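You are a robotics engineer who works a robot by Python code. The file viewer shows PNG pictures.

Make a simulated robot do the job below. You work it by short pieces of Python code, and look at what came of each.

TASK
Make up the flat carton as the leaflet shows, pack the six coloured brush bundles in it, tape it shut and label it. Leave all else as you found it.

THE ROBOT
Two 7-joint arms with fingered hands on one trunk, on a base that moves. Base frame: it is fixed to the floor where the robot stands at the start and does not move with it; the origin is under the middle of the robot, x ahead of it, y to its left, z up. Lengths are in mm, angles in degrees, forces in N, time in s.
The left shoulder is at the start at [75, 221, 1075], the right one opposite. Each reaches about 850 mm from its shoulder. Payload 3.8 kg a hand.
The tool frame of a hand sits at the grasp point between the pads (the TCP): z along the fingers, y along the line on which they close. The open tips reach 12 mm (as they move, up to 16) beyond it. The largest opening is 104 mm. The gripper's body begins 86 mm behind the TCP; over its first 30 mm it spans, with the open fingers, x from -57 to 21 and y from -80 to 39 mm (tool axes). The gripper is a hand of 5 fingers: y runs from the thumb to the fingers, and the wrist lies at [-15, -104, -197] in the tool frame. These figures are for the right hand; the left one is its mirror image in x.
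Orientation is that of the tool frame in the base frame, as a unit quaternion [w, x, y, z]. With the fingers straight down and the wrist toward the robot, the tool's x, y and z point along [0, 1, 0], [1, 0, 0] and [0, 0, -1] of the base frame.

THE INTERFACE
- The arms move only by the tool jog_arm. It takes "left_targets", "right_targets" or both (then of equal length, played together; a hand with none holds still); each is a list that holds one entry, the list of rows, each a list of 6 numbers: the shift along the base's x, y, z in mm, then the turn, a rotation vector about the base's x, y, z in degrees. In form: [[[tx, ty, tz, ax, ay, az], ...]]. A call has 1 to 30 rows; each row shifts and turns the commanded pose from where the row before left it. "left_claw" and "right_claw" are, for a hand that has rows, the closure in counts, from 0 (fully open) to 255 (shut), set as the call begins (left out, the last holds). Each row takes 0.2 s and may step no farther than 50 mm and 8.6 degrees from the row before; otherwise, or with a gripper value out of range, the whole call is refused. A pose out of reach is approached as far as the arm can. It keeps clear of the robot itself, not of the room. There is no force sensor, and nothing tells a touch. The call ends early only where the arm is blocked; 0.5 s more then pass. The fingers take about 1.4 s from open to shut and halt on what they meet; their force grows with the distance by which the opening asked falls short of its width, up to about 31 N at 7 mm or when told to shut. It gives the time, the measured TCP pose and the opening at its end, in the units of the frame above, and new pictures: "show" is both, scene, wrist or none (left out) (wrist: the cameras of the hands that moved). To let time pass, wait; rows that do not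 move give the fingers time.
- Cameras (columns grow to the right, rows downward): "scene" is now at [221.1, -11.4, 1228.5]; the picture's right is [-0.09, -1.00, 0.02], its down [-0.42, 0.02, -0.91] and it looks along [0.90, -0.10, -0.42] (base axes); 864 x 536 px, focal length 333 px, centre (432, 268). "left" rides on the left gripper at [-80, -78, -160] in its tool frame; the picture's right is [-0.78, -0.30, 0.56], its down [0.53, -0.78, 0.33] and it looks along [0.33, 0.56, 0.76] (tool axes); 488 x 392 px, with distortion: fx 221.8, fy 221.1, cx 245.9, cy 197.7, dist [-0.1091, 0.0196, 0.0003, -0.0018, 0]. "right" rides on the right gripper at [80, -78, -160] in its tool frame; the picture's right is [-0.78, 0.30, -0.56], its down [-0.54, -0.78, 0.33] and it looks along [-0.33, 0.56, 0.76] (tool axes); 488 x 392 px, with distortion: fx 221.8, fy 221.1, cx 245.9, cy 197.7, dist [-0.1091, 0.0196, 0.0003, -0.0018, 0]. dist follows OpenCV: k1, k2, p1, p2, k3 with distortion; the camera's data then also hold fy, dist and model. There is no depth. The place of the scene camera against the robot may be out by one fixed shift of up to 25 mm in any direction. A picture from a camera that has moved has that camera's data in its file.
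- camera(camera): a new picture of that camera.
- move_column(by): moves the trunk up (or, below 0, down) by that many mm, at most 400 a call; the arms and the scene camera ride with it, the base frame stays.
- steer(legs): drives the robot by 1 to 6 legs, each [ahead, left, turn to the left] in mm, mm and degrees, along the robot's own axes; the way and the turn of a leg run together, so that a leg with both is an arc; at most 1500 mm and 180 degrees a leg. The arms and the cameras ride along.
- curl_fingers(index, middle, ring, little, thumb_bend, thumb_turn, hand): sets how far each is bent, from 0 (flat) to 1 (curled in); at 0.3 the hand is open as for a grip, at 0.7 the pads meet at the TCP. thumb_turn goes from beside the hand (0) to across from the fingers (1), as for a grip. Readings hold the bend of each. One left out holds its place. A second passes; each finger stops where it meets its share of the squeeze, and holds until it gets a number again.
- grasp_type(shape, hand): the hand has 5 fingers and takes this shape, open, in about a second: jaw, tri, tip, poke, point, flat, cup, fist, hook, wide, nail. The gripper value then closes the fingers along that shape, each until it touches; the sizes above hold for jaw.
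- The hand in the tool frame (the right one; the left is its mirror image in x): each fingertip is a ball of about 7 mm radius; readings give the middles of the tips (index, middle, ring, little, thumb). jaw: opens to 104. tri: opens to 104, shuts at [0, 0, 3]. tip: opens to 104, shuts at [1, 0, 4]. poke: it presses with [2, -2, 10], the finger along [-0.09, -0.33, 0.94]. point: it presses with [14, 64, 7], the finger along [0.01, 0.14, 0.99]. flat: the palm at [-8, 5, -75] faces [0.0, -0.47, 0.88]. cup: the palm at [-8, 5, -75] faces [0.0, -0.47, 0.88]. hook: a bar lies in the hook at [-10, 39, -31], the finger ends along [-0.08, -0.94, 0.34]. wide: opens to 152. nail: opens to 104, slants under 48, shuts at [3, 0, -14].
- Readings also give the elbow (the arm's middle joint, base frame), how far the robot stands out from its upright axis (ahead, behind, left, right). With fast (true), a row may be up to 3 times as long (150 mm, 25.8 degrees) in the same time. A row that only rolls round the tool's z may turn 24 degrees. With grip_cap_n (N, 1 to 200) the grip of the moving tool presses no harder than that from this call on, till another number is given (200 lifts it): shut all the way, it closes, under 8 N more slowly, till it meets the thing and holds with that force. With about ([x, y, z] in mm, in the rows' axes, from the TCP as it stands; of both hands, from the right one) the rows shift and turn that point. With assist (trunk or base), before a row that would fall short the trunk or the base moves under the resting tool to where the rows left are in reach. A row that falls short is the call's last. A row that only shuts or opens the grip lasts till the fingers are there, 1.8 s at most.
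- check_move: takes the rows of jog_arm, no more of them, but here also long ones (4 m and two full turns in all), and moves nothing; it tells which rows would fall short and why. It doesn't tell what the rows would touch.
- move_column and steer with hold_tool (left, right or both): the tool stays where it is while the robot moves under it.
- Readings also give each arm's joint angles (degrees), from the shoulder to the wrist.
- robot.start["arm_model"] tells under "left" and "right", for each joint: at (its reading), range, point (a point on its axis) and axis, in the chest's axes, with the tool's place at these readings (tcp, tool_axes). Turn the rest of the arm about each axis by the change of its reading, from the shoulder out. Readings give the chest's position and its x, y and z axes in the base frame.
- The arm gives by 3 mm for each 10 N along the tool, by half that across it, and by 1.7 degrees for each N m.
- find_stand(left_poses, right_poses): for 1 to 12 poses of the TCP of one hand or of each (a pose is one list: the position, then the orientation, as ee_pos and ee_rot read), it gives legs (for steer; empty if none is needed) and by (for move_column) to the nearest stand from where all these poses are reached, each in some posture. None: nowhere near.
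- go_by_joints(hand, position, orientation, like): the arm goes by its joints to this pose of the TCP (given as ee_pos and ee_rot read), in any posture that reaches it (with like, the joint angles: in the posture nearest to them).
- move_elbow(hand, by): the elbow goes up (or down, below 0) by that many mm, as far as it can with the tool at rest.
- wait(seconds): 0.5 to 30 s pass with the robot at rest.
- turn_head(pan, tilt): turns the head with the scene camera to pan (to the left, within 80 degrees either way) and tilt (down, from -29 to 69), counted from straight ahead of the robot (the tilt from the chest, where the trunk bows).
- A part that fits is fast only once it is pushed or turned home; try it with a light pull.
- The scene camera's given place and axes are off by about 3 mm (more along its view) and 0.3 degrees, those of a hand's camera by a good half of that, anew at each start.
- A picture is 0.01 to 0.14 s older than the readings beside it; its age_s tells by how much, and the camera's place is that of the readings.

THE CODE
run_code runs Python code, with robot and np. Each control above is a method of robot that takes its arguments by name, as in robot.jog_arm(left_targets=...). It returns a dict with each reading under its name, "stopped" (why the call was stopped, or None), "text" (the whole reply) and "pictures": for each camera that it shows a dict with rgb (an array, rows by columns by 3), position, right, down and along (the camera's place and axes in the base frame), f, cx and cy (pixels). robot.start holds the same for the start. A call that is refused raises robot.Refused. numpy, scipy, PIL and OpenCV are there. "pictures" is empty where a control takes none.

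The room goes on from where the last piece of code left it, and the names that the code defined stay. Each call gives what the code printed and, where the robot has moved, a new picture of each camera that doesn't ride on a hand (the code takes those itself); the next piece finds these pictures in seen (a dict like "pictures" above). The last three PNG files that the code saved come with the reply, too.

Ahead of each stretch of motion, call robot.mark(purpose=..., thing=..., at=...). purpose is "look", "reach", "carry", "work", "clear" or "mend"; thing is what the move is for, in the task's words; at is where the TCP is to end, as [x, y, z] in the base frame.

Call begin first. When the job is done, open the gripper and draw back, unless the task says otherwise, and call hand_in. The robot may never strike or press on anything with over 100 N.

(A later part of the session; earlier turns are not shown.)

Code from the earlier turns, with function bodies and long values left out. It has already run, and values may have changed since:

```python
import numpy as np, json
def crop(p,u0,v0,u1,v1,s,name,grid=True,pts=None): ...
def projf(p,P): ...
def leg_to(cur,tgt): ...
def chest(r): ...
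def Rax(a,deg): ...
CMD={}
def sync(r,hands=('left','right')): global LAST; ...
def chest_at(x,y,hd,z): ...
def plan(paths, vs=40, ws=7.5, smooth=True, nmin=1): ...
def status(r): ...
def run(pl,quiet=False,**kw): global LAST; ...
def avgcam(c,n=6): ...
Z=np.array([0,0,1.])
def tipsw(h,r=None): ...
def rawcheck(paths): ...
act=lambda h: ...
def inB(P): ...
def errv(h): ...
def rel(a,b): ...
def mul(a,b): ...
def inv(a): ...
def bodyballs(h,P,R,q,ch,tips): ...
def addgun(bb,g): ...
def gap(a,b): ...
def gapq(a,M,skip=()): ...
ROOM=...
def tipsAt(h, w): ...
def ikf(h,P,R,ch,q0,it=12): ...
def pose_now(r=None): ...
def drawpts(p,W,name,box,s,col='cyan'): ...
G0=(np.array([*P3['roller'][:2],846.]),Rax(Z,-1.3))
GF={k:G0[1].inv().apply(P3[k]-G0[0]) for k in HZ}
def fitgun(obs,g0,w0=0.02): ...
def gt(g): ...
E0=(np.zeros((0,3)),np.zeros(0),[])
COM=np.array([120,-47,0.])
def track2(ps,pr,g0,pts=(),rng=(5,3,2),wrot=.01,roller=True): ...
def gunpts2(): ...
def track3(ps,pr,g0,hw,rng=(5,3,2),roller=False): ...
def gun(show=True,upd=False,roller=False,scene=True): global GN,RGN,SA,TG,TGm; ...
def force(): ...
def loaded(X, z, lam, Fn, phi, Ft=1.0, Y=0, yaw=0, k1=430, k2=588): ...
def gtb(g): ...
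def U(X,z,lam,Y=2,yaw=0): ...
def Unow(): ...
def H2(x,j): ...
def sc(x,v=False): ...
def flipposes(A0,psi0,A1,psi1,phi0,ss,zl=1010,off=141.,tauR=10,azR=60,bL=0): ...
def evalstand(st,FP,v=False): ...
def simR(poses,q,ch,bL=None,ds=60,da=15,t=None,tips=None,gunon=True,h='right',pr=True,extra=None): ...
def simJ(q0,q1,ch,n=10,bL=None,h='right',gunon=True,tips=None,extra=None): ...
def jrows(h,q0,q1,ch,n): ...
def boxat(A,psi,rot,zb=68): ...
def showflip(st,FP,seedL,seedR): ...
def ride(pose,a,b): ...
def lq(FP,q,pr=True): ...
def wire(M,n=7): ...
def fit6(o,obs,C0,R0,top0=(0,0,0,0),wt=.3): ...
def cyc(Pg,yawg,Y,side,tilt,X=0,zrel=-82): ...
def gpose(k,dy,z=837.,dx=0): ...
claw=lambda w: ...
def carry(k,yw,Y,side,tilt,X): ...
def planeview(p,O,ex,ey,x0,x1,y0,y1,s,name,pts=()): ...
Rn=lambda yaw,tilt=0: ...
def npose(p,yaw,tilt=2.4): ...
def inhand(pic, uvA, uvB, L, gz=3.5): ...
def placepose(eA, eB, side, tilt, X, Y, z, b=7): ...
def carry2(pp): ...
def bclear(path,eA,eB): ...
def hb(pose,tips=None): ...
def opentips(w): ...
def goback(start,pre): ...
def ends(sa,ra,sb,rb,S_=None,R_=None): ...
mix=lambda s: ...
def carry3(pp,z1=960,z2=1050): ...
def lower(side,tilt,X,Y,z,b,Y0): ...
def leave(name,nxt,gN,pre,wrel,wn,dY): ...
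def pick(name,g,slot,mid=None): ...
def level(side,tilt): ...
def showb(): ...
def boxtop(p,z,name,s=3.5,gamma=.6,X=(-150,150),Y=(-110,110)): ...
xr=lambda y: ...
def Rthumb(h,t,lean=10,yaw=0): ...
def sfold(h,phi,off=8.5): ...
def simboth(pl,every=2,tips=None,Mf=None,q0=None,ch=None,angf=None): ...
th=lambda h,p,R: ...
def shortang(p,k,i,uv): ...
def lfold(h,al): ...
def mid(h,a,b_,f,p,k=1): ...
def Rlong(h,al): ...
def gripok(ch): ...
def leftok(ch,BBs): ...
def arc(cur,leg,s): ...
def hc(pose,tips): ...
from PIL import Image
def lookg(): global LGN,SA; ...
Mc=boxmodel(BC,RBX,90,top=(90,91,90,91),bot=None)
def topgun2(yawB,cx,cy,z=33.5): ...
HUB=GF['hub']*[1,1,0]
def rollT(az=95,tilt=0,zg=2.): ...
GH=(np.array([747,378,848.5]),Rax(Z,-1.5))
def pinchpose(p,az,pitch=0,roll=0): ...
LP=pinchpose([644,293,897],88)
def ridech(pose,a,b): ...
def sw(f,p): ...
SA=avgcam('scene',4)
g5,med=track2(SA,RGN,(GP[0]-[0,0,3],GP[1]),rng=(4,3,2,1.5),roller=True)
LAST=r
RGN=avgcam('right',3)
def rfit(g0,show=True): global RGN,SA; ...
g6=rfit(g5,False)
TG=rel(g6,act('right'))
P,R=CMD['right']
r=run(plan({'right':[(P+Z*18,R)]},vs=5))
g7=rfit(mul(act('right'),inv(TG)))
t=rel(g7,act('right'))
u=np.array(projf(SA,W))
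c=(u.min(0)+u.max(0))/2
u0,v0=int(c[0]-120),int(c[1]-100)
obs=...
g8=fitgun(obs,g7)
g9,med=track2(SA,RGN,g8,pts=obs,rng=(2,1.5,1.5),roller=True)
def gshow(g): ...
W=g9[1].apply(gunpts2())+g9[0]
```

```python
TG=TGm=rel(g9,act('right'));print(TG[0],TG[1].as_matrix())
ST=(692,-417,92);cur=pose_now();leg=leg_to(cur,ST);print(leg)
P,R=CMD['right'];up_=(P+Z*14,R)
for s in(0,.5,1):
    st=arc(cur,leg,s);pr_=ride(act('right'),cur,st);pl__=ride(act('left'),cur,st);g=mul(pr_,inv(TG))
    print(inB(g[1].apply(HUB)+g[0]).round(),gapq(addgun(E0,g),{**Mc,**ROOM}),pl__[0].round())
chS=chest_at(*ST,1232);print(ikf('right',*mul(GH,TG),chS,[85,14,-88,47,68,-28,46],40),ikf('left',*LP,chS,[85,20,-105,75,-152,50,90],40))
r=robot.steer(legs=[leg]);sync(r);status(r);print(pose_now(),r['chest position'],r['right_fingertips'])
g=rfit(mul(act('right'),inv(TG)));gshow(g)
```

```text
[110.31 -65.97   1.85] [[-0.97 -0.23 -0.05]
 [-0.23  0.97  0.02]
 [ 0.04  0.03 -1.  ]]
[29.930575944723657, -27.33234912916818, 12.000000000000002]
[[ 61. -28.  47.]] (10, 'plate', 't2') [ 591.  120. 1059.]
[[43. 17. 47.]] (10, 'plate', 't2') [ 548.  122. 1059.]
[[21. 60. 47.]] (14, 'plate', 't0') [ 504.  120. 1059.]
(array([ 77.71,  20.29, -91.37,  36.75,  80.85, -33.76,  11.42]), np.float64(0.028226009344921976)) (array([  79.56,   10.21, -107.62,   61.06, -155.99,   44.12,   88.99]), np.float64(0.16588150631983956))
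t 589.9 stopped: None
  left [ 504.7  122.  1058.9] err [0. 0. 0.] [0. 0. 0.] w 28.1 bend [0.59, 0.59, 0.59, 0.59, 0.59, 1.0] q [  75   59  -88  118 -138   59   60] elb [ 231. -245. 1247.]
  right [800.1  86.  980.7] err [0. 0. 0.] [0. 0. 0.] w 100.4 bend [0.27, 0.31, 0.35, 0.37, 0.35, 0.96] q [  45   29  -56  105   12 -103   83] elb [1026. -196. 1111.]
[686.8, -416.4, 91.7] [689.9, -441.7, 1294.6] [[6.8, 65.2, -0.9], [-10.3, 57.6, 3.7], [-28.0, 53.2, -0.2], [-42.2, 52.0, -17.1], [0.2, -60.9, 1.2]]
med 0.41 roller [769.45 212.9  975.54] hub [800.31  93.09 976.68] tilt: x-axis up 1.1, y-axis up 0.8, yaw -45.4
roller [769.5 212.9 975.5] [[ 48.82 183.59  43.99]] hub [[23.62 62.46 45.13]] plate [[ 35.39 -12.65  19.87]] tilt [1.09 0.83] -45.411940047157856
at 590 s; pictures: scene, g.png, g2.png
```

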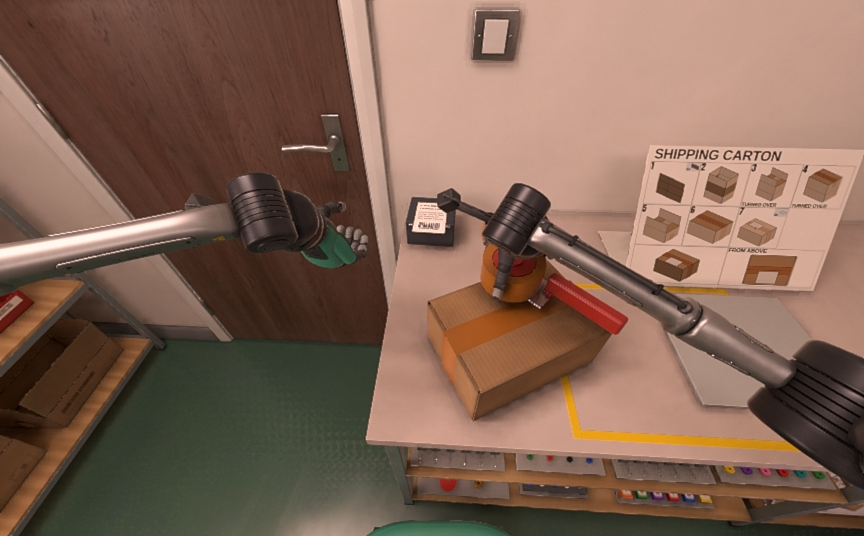

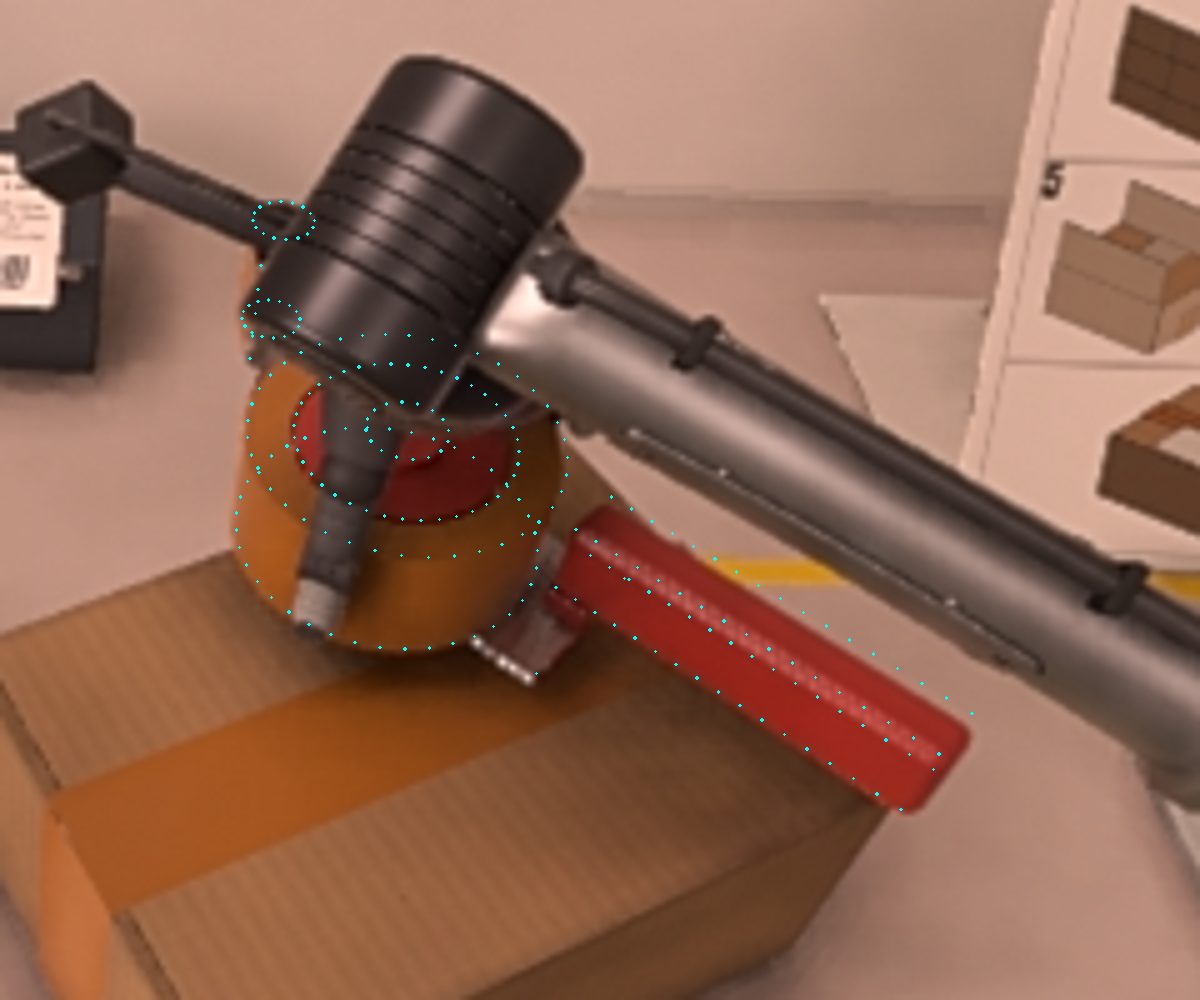

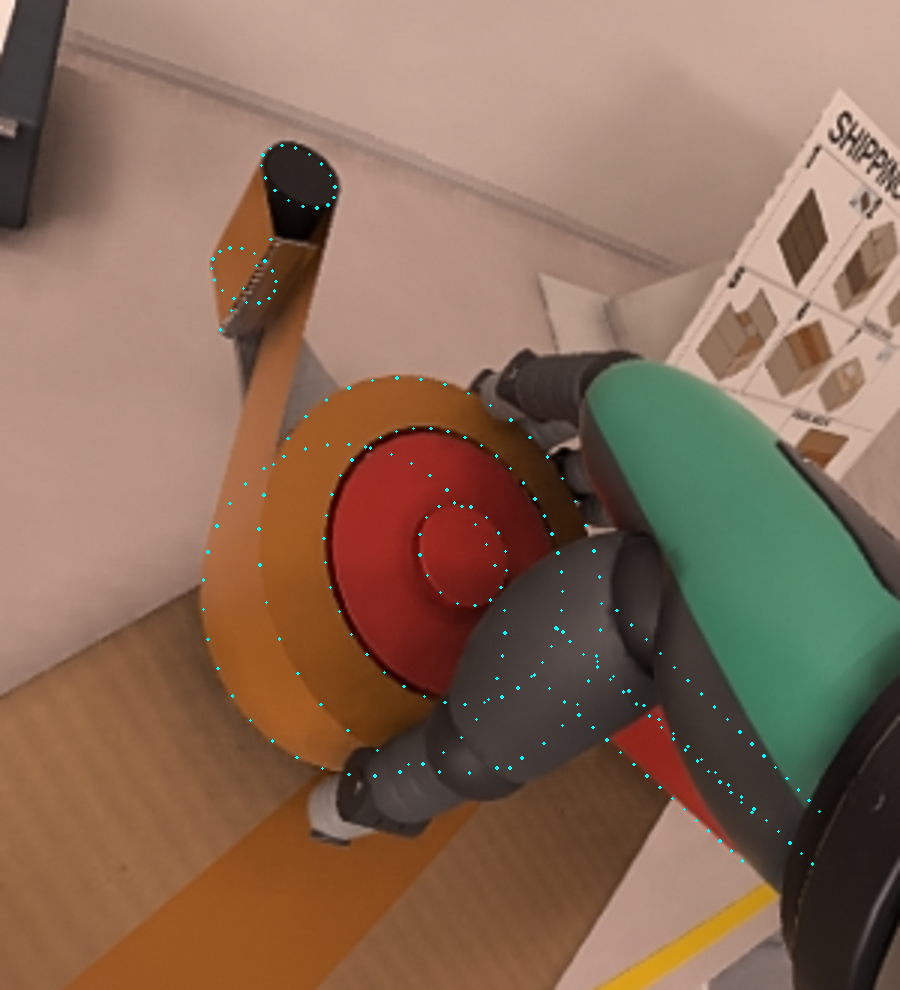

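```python
SA=avgcam('scene',10);crop(SA,400,190,465,250,17,'d.png');crop(SA,625,195,835,295,6,'e.png');SL1=SA
TG=TGm=rel(g,act('right'));TGs=np.array(LAST['right_fingertips']);ch=chest(LAST)
def gunat(hub,yaw,z): R=Rax(Z,yaw);return np.array([*hub,z])-R.apply(HUB),R
GH=gunat((852,312),-2,848.5);print(GH[0],GH[1].apply(COM)+GH[0]-(G0[1].apply(COM)+G0[0]))
RPa=[gt(gunat((822,170),-28,990)),gt(gunat((858,268),-5,975))]
LPa=[pinchpose([575,165,1045],84,8),pinchpose([636,205,1015],88,4)]
pl=plan({'right':RPa,'left':LPa},vs=24,ws=5)
q=np.array(LAST['right_joint angles']);ql=np.array(LAST['left_joint angles']);TL=tipsAt('left',26)
for i in range(len(pl['right'])):
    q,e=ikf('right',*pl['right'][i],ch,q,30);ql,el=ikf('left',*pl['left'][i],ch,ql,30);g=mul(pl['right'][i],inv(TG))
    bb=addgun(bodyballs('right',*pl['right'][i],q,ch,TGs),g);bl=bodyballs('left',*pl['left'][i],ql,ch,TL)
    print(g[0].round(),q.round().astype(int),round(e),gapq(bb,Mc),gapq(bb,ROOM),gap(bb,bl),'|',ql.round().astype(int),round(el),gapq(bl,{**Mc,**ROOM})[0])
print(rawcheck(pl))
c2=chest_at(*pose_now(),1228)
for dz in(66,):
    pr_=(RPa[-1][0]-Z*dz,RPa[-1][1]);pl__=(LPa[-1][0]-Z*dz,LPa[-1][1])
    q,e=ikf('right',*pr_,c2,q,30);ql,el=ikf('left',*pl__,c2,ql,30);bb=addgun(bodyballs('right',*pr_,q,c2,TGs),mul(pr_,inv(TG)));bl=bodyballs('left',*pl__,ql,c2,TL)
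    print(q.round(),e,gapq(bb,Mc),gapq(bb,ROOM),gap(bb,bl),ql.round(),el,gapq(bl,{**Mc,**ROOM}))
simR([pr_,gt((GH[0]+[6,-3,25],GH[1])),gt(GH)],q,c2,tips=TGs,ds=25)
```

```text
[747.24 377.83 848.5 ] [14.86 -4.9   2.5 ]
[765. 230. 981.] [ 46  30 -55 102  15 -98  78] 0 (17, 'plate', 't2') (87, 'roller', 'dispT') (114, 'cam', 'palm') | [  74   54  -88  115 -141   60   63] 0 124
[762. 247. 986.] [ 48  31 -54 100  18 -92  73] 0 (21, 'plate', 't2') (81, 'roller', 'dispT') (107, 'cam', 'palm') | [  74   49  -88  112 -144   62   66] 0 112
[759. 262. 989.] [ 49  32 -54  97  20 -87  67] 0 (23, 'plate', 't2') (77, 'roller', 'dispT') (103, 'cam', 'palm') | [  73   44  -88  109 -146   63   68] 0 103
[756. 277. 990.] [ 51  32 -53  93  24 -82  61] 0 (24, 'plate', 't2') (74, 'roller', 'dispT') (102, 'cam', 'palm') | [  73   40  -88  105 -149   63   70] 0 97
[755. 291. 989.] [ 52  32 -53  88  27 -76  55] 0 (24, 'plate', 't2') (73, 'roller', 'dispT') (103, 'cam', 'palm') | [  72   37  -88  102 -150   64   72] 0 91
[754. 304. 988.] [ 54  32 -52  83  30 -71  48] 0 (30, 'plate', 'w1') (71, 'roller', 'dispT') (106, 'cam', 'palm') | [  72   33  -89   99 -152   64   73] 0 88
[754. 316. 985.] [ 56  31 -52  77  34 -66  40] 0 (36, 'roll', 't2') (68, 'roller', 'dispT') (110, 'cam', 'cuff') | [  71   30  -89   95 -154   64   75] 0 85
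[755. 328. 981.] [ 58  29 -52  69  39 -62  31] 0 (44, 'roll', 't2') (57, 'handle', 'leaf') (116, 'cam', 'cuff') | [  71   27  -89   92 -156   64   76] 0 81
[757. 339. 975.] [ 60  27 -52  60  44 -57  20] 0 (48, 'th', 't2') (41, 'handle', 'leaf') (124, 'cam', 'palm') | [  70   24  -89   88 -158   63   78] 0 77
every row is in reach
[ 60.  31. -51.  70.  43. -60.  24.] 0.05808694311282623 (21, 'th', 'w1') (24, 'roller', 'dispR') (124, 'cam', 'palm') [  72.   26.  -88.   94. -160.   67.   79.] 0.012524532393800606 (30, 'palm', 't2')
[863. 263. 913.] [ 60  31 -51  70  43 -60  24] 0.1 (21, 'th', 'w1') (24, 'roller', 'dispR')  252 
[863. 276. 901.] [ 62  28 -51  63  44 -57  20] 0.0 (32, 'th', 't2') (23, 'roller', 'dispR')  248 
[863. 290. 889.] [ 63  25 -51  56  46 -54  15] 0.0 (43, 'th', 'w1') (22, 'roller', 'dispR')  244 
[863. 304. 877.] [ 65  21 -51  47  48 -50   9] 0.1 (56, 'th', 'w1') (21, 'roller', 'dispR')  239 
[860. 305. 865.] [ 65  19 -51  43  48 -48   8] 0.0 (58, 'th', 'w1') (14, 'plate', 'bench')  235 
[857. 307. 852.] [ 65  18 -52  40  48 -46   7] 0.0 (60, 'th', 'w1') (2, 'plate', 'bench')  232
at 590 s; pictures: scene, d.png, e.png
```

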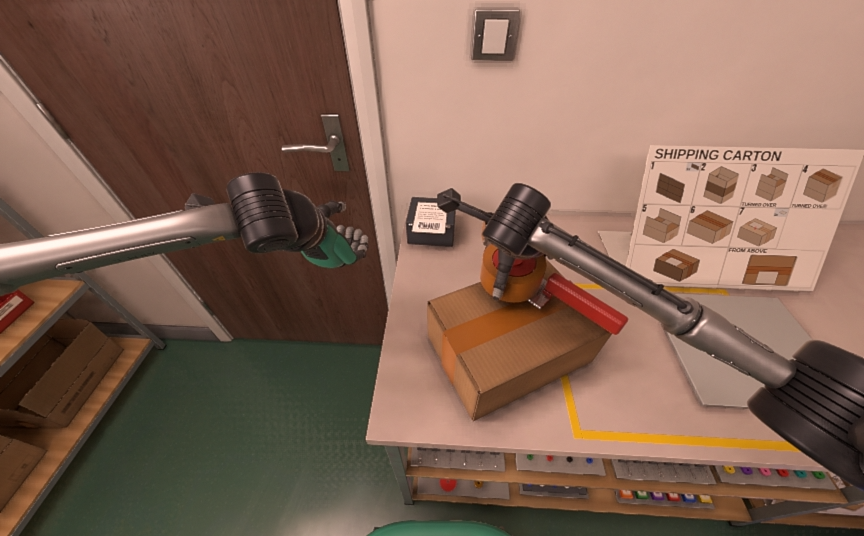

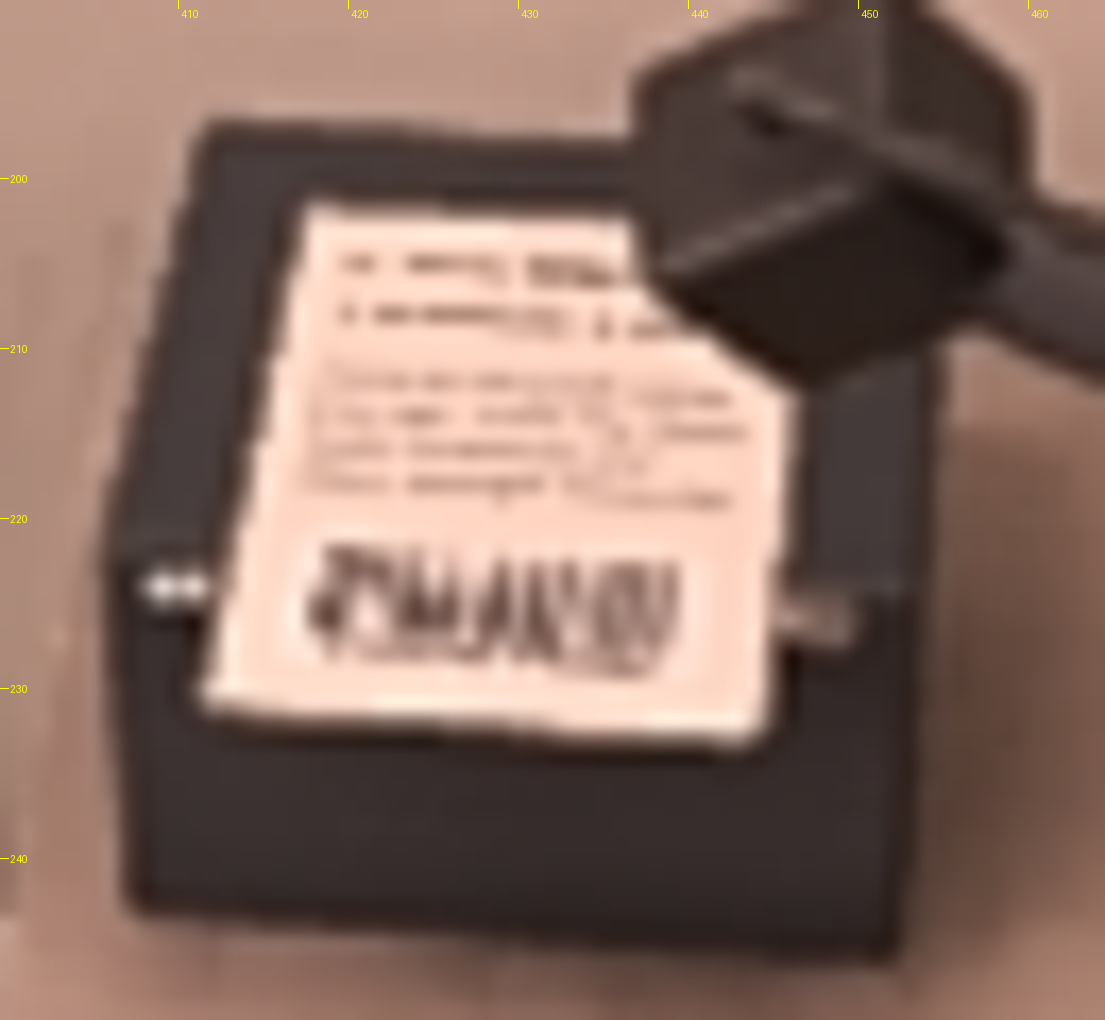

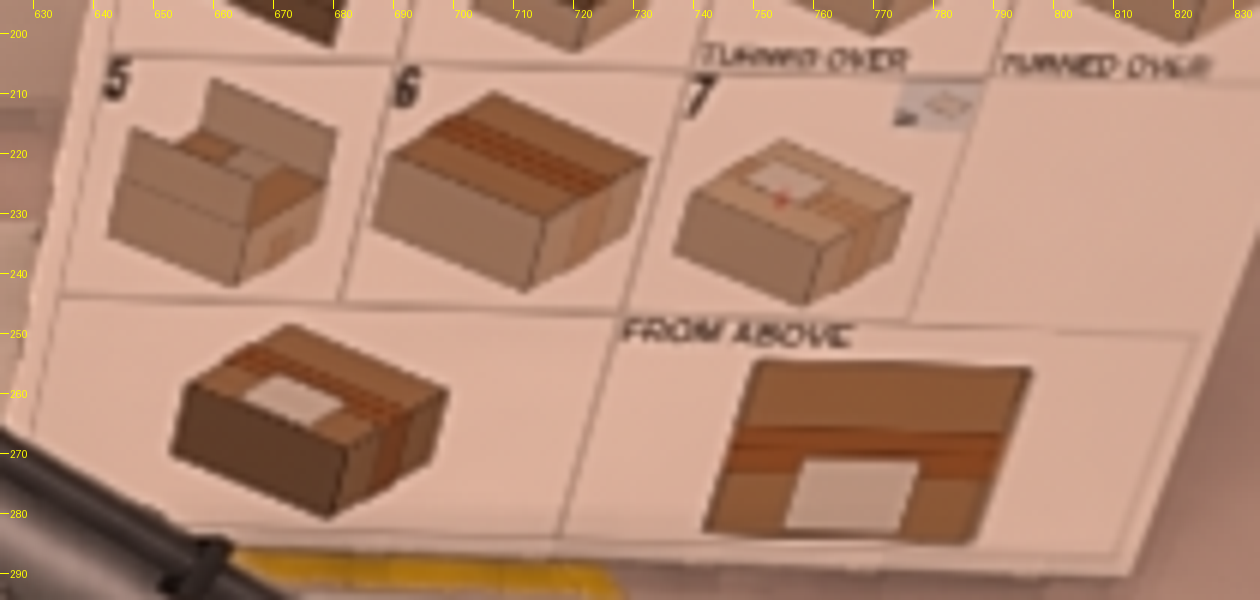

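```python
RPa=[gt(gunat((822,170),-28,990)),gt(gunat((858,278),-5,978))]
pl=plan({'right':RPa,'left':LPa},vs=24,ws=5)
robot.mark(purpose='carry',thing='tape gun',at=gt(GH)[0].round().tolist())
r=run(pl,left_claw=160);print(r['right_fingertips'])
g=rfit(mul(act('right'),inv(TG)),False)
if not r['stopped'] and np.linalg.norm(rel(g,act('right'))[0]-TG[0])<6:
    r=robot.move_column(by=-66);sync(r);status(r);print(r['chest position'],r['text'][:200])
    g=rfit(mul(act('right'),inv(TG)));gshow(g)
LGN=avgcam('left',4);Image.fromarray(LGN['rgb'].astype(np.uint8)).resize((1220,980),Image.LANCZOS).save('l.png')
```

```text
t 592.3 stopped: None
  left [ 635.6  204.9 1015.7] err [-0.4 -0.1  0.7] [ 0.19  0.09 -0.11] w 37.4 bend [0.55, 0.55, 0.55, 0.55, 0.56, 1.0] q [  70   24  -89   89 -158   63   78] elb [ 365. -153. 1193.]
  right [863.1 271.7 983.1] err [ 0.58 -0.81  1.1 ] [ 0.23 -0.01 -0.18] w 100.9 bend [0.27, 0.31, 0.35, 0.37, 0.35, 0.96] q [ 61  25 -51  57  44 -56  18] elb [1004. -144. 1172.]
[[6.8, 65.2, -0.9], [-10.0, 57.1, 3.8], [-28.0, 53.2, -0.2], [-42.2, 52.0, -17.1], [0.2, -60.9, 1.2]]
med 0.49 roller [762.39 349.08 977.83] hub [858.57 271.59 985.15] tilt: x-axis up 2.0, y-axis up -3.3, yaw -8.7
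at 592 s; pictures: scene, l.png
```

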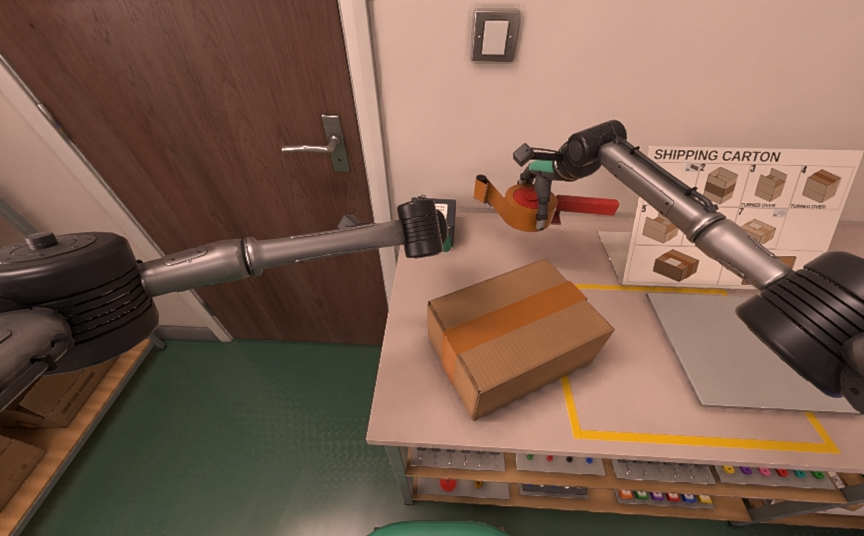

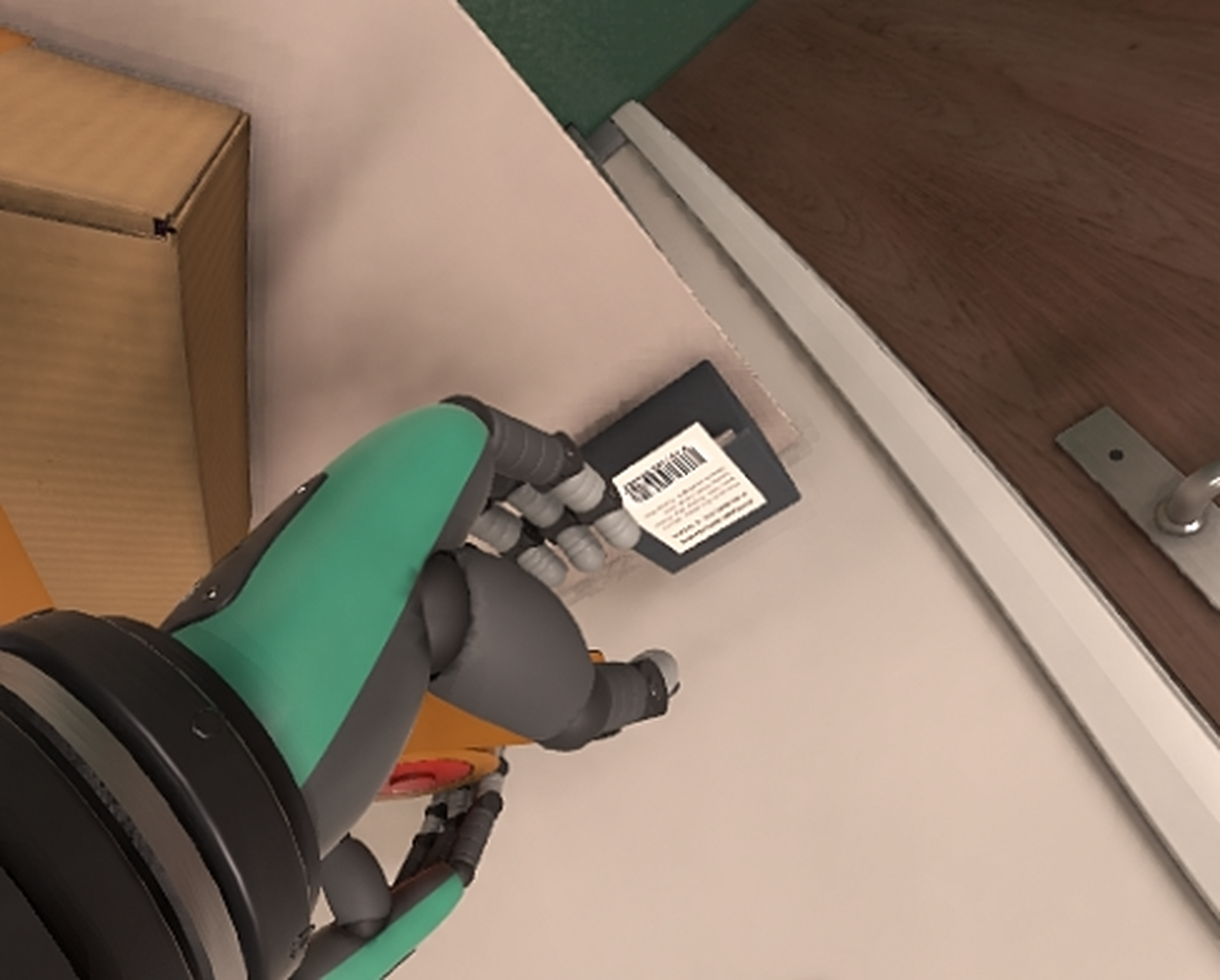

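```python
LA1=avgcam('left',8);g=rfit(mul(act('right'),inv(TG)));t=rel(g,act('right'));print(t[0]-TG[0],np.degrees((t[1]*TG[1].inv()).as_rotvec()))
crop(LA1,230,135,330,240,10,'l.png')
```

```text
med 0.48 roller [762.8  349.88 977.25] hub [858.77 272.16 984.81] tilt: x-axis up 2.3, y-axis up -3.0, yaw -8.8
[-0.7   5.38 -5.87] [3.31 2.23 3.71]
at 592 s; pictures: g.png, g2.png, l.png
```

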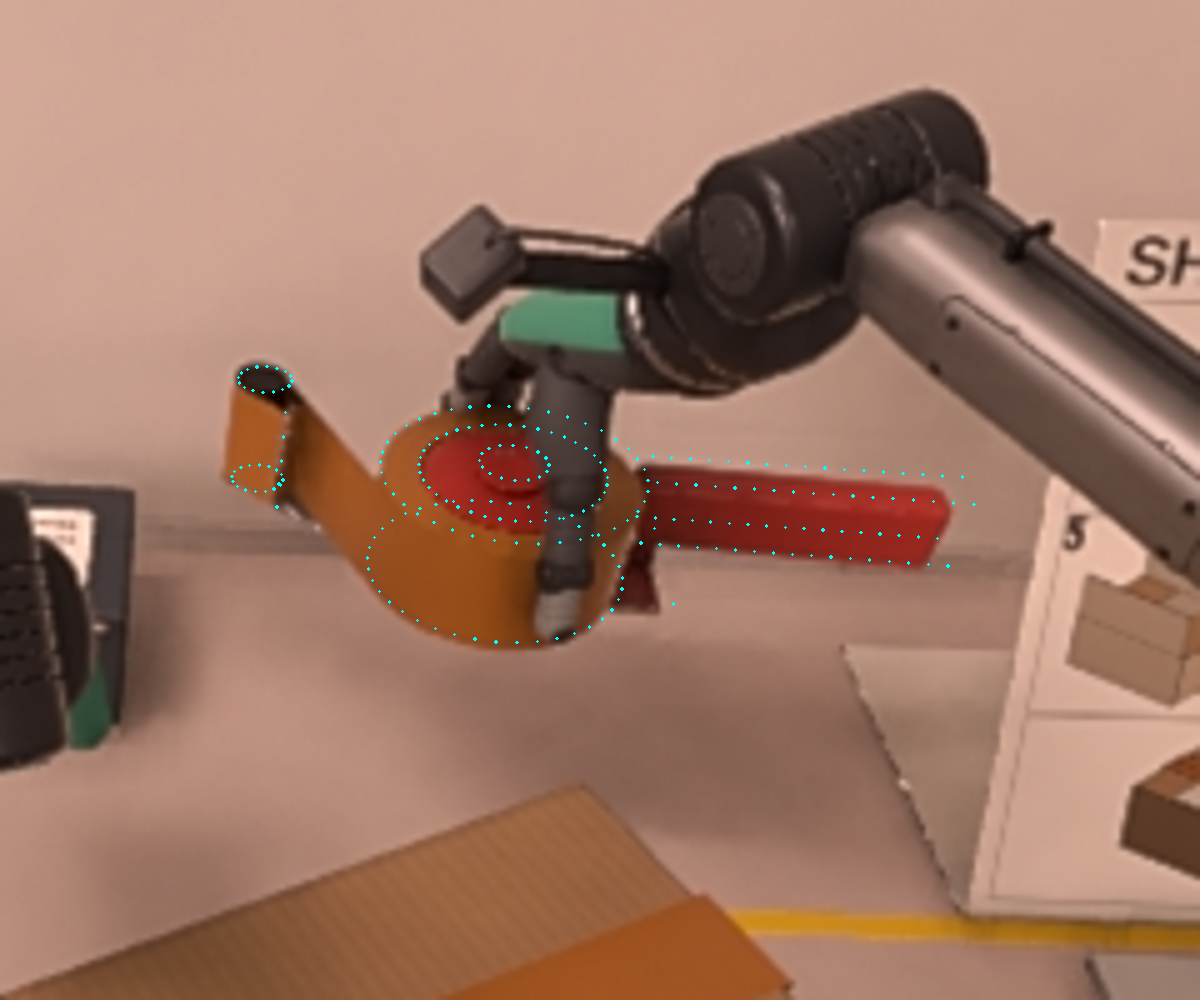

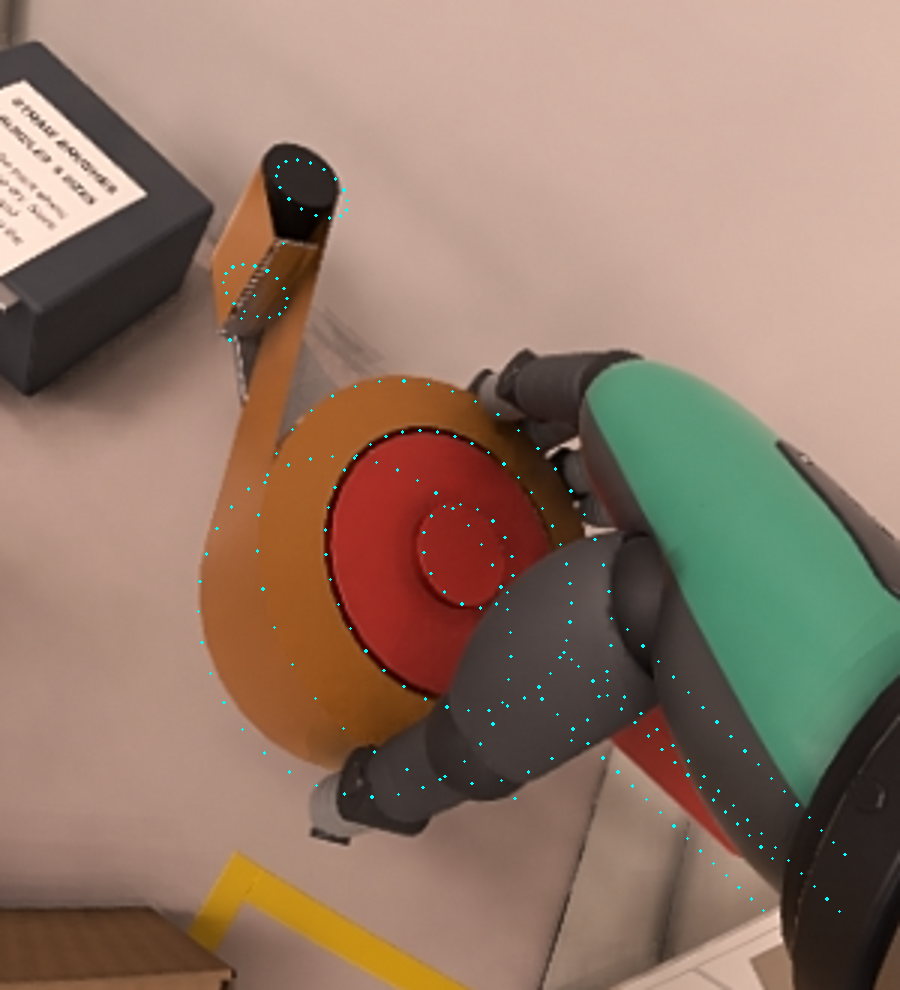

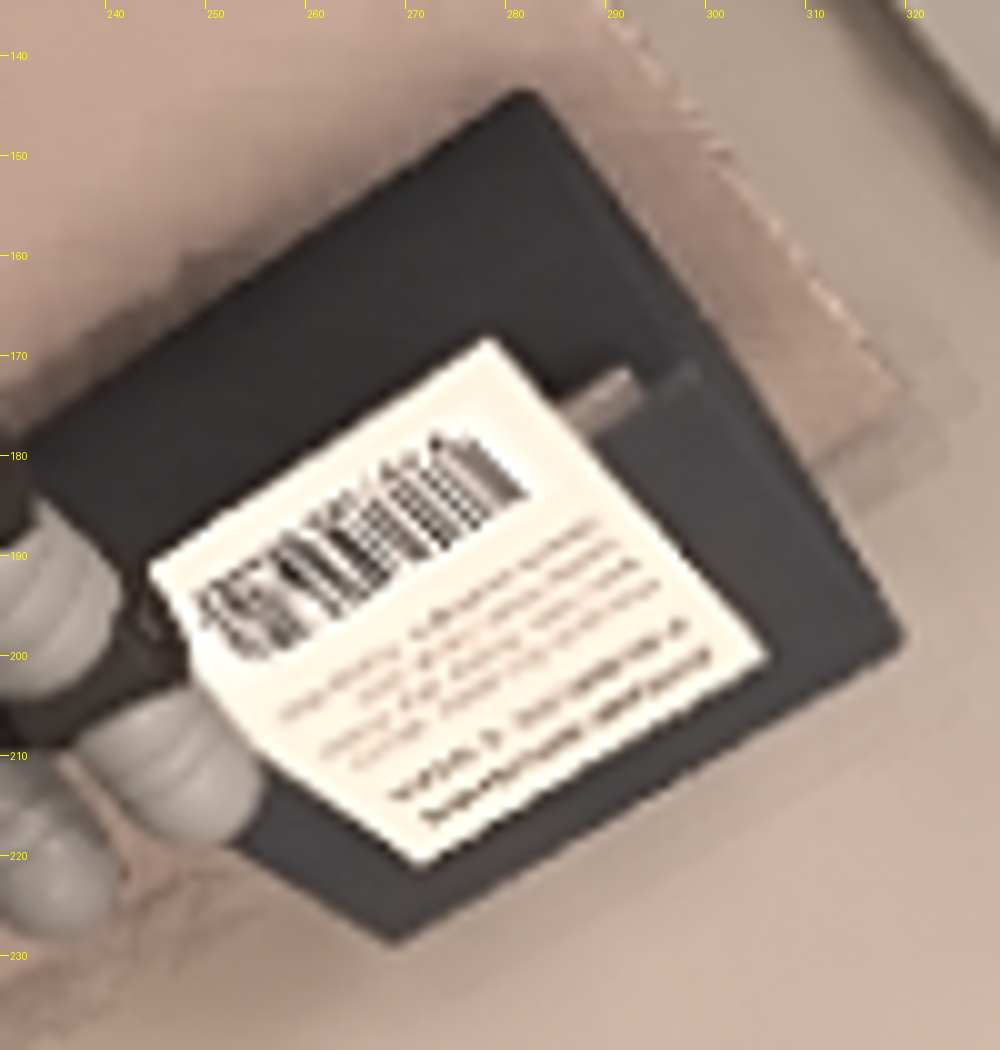

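```python
RA1=avgcam('right',8);crop(RA1,40,40,190,190,7,'r.png')
r=robot.move_column(by=-66);sync(r);status(r);print(r['chest position'],r['text'][:200],r['right_fingertips'])
path=[gt((GH[0]+[7,-6,38],GH[1])),gt((GH[0]+[1,0,12],GH[1]))];print(rawcheck({'right':path+[gt(GH)]}))
simR([CMD['right']]+path,np.array(LAST['right_joint angles']),chest(LAST),tips=TGs,ds=25)
if not r['stopped']:
    r=run(plan({'right':path},vs=[16,10],ws=3))
RGN=avgcam('right',4);SA=avgcam('scene',5);g=mul(act('right'),inv(TG));gshow(g)
W=np.vstack([g[1].apply(gunpts2())+g[0]]);u=np.array(projf(SA,W));c=(u.min(0)+u.max(0))/2
drawpts(SA,W,'g.png',(int(c[0]-130),int(c[1]-80),int(c[0]+110),int(c[1]+80)),5);drawpts(RGN,W,'g2.png',(0,0,400,370),2.8)
```

```text
t 593.7 stopped: None
  left [636.9 205.5 950.2] err [0. 0. 0.] [0. 0. 0.] w 37.4 bend [0.55, 0.55, 0.55, 0.55, 0.56, 1.0] q [  62   25  -77   92 -164   68   70] elb [ 366. -161. 1086.]
  right [862.2 272.6 917.8] err [0. 0. 0.] [0. 0. 0.] w 100.9 bend [0.27, 0.31, 0.35, 0.37, 0.35, 0.96] q [ 54  19 -31  62  30 -64  12] elb [ 984. -149. 1065.]
[690.0, -429.0, 1228.5] time_s: 593.7
left_ee_pos: [636.9, 205.5, 950.2]
left_ee_rot: [-0.682, 0.731, -0.015, 0.012]
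left_gripper_width: 37.4
left_shape: jaw
left_bend: [0.55, 0.55, 0.55, 0.55, 0.56, 1.0]
left_fingertips: [[ [[6.8, 65.2, -0.9], [-10.0, 57.1, 3.8], [-28.0, 53.2, -0.2], [-42.2, 52.0, -17.1], [0.2, -60.9, 1.2]]
every row is in reach

[862. 273. 918.] [ 54  19 -31  62  31 -64  12] 0.0 (31, 'th', 'w1') (24, 'roller', 'dispT')  217 
[863. 287. 904.] [ 57  17 -32  54  32 -60   7] 0.0 (42, 'th', 'w1') (23, 'roller', 'dispR')  220 
[864. 301. 890.] [ 61  14 -32  44  34 -55   1] 0.1 (53, 'th', 'w1') (22, 'roller', 'dispR')  221 
[861. 304. 877.] [ 61  12 -32  40  34 -52   0] 0.0 (56, 'th', 'w1') (19, 'roller', 'dispR')  218 
[858. 307. 864.] [ 63  10 -32  34  35 -49  -1] 0.0 (60, 'th', 'w1') (14, 'plate', 'bench')  216 
t 595.3 stopped: None
  left [635.9 204.4 949.2] err [-1.  -1.1 -1. ] [-0.16 -0.08  0.08] w 37.4 bend [0.55, 0.55, 0.55, 0.55, 0.56, 1.0] q [  62   25  -77   92 -164   68   70] elb [ 366. -161. 1086.]
  right [858.4 307.7 862.8] err [ 0.6   0.94 -1.7 ] [-0.13 -0.64  0.05] w 100.9 bend [0.27, 0.31, 0.35, 0.37, 0.35, 0.96] q [ 63  10 -32  34  34 -49  -2] elb [ 939. -122. 1098.]
roller [748.8 378.7 857.4] [[103.51 341.44 -74.13]] hub [[168.52 236.18 -72.81]] plate [[228.35 189.47 -98.45]] tilt [ 0.65 -0.1 ] -1.9530104036079978
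at 595 s; pictures: scene, r.png, g.png, g2.png
```

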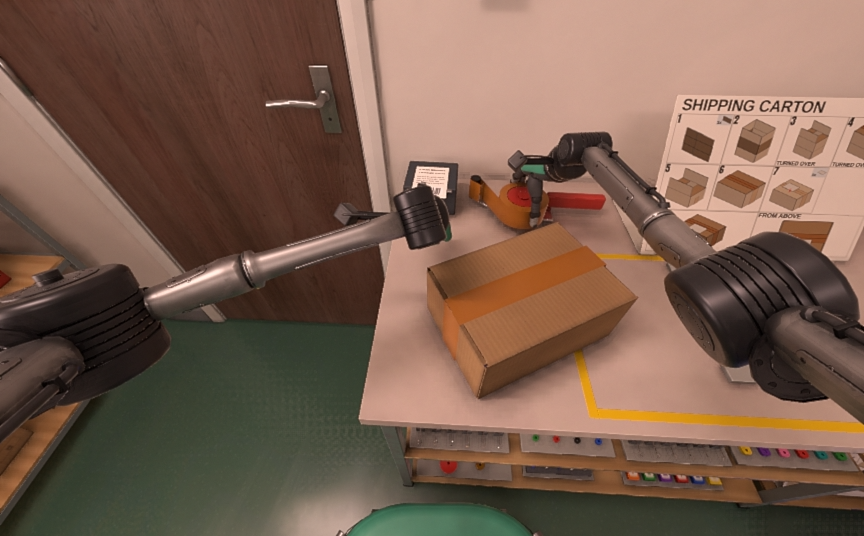

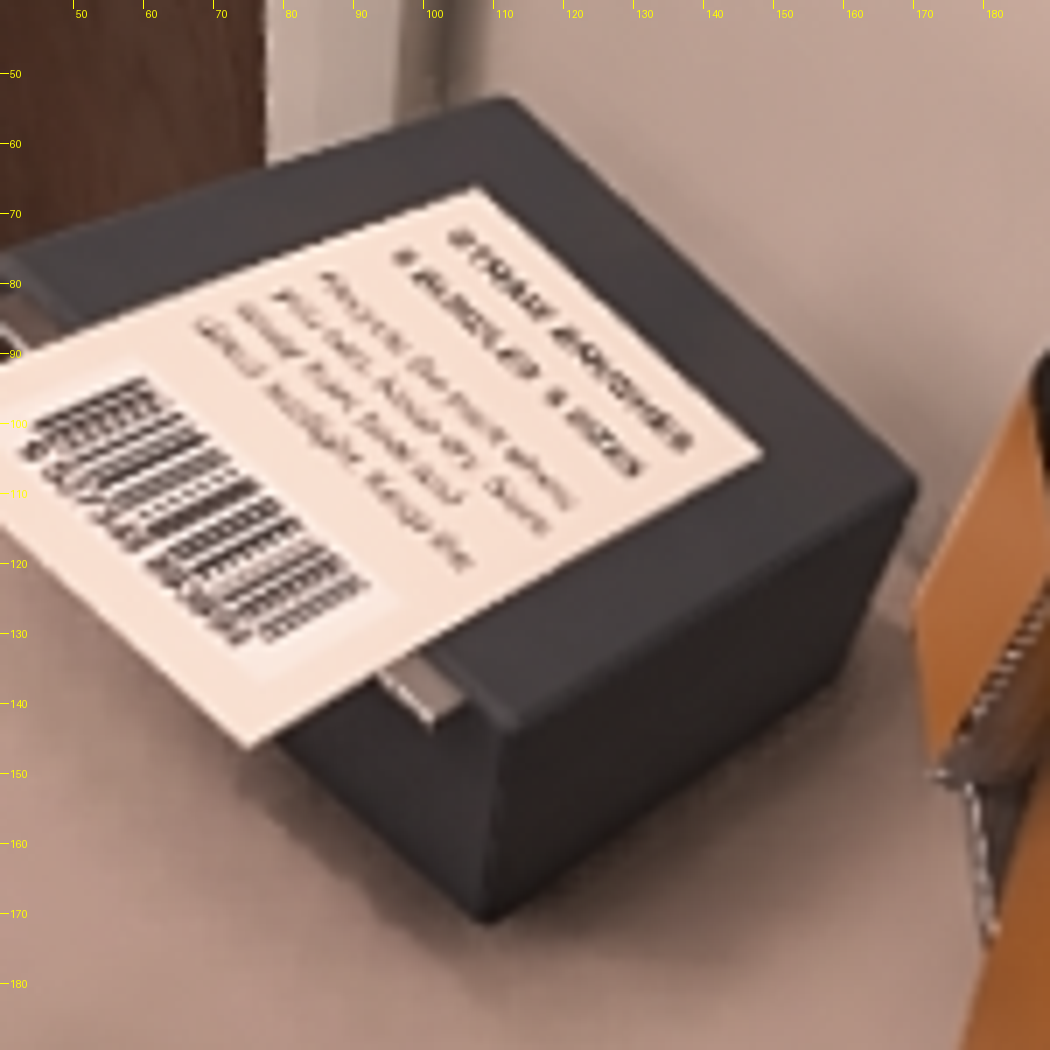

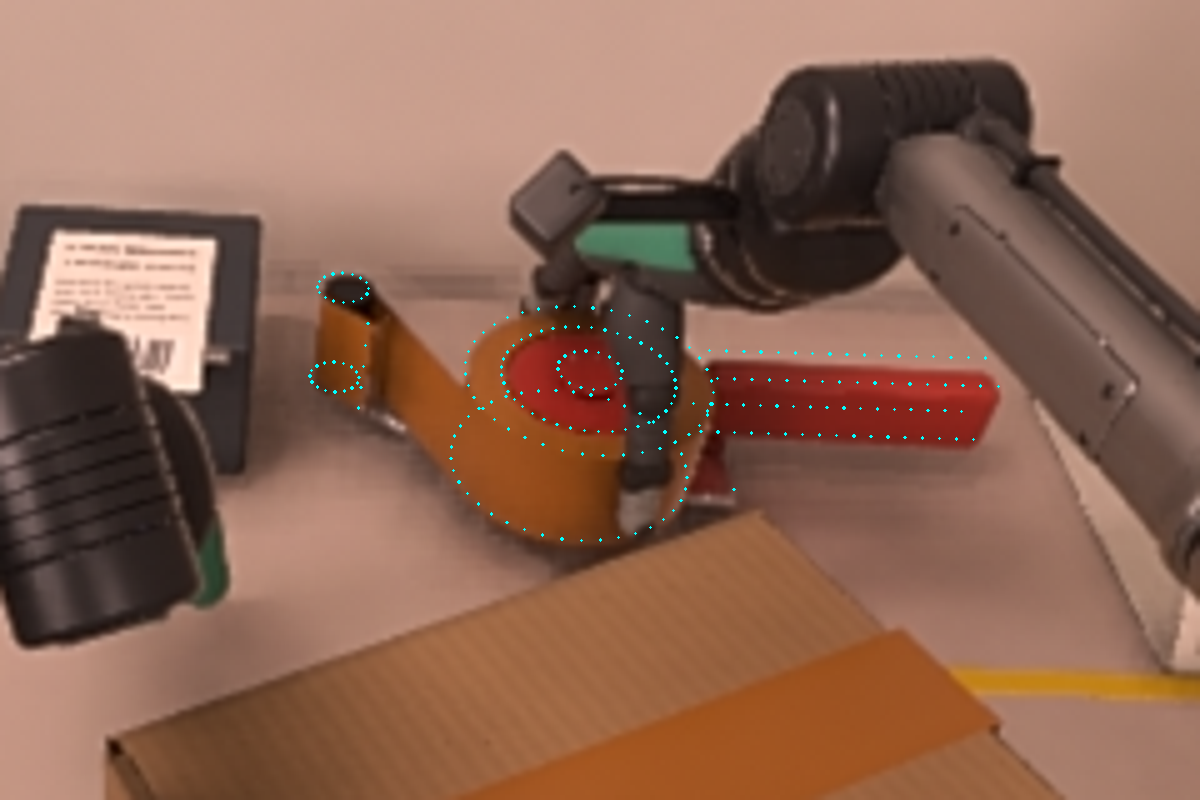

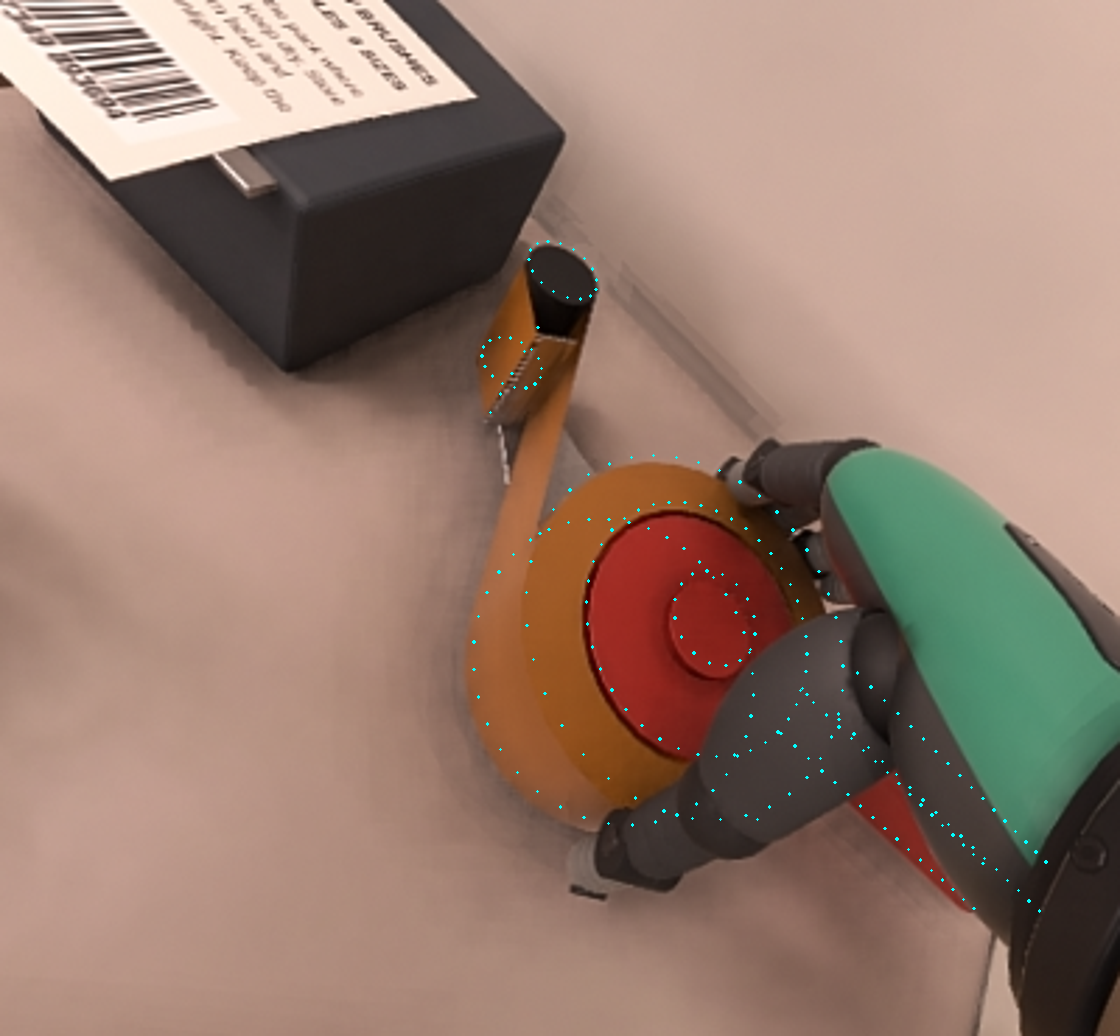

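```python
RA2=RGN;e0=errv('right').copy();er0=act('right')[1]*CMD['right'][1].inv()
P,R=CMD['right'];Rn=Rax([0,1,0],-.6)*R
r=run(plan({'right':[(P+[-6,1,-4],Rn),(P+[-6,1,-13],Rn)]},vs=[5,3],ws=2,smooth=False));force();print(r['right_fingertips'])
RGN=avgcam('right',4);SA=avgcam('scene',5);g=mul(act('right'),inv(TG));gshow(g)
W=np.vstack([g[1].apply(gunpts2())+g[0]]);drawpts(RGN,W,'g2.png',(0,0,400,370),2.8)
```

```text
t 596.5 stopped: None
  left [636.2 205.  949.4] err [-0.7 -0.5 -0.8] [-0.16 -0.08  0.08] w 37.4 bend [0.55, 0.55, 0.55, 0.55, 0.56, 1.0] q [  62   25  -77   92 -164   68   70] elb [ 364. -159. 1088.]
  right [851.1 307.2 851.6] err [-0.7  -0.56  0.1 ] [ 0.02 -0.37  0.16] w 100.9 bend [0.27, 0.31, 0.35, 0.37, 0.35, 0.96] q [ 64   8 -32  29  34 -47  -2] elb [ 930. -118. 1103.]
 give: lin(B) [-1.8 -0.8  1.8] rot(B) [0.25 0.18 0.11] -> Nm [0.15 0.1  0.06]
[[7.6, 65.2, -0.4], [-11.8, 57.5, 4.5], [-28.0, 53.2, -0.2], [-42.2, 52.0, -17.1], [0.2, -60.9, 1.2]]
roller [741.4 378.  845.8] [[ 96.56 344.08 -85.78]] hub [[161.76 238.95 -84.03]] plate [[ 221.84  192.34 -109.27]] tilt [0.97 0.05] -1.8449602483016474
at 597 s; pictures: scene, g2.png
```

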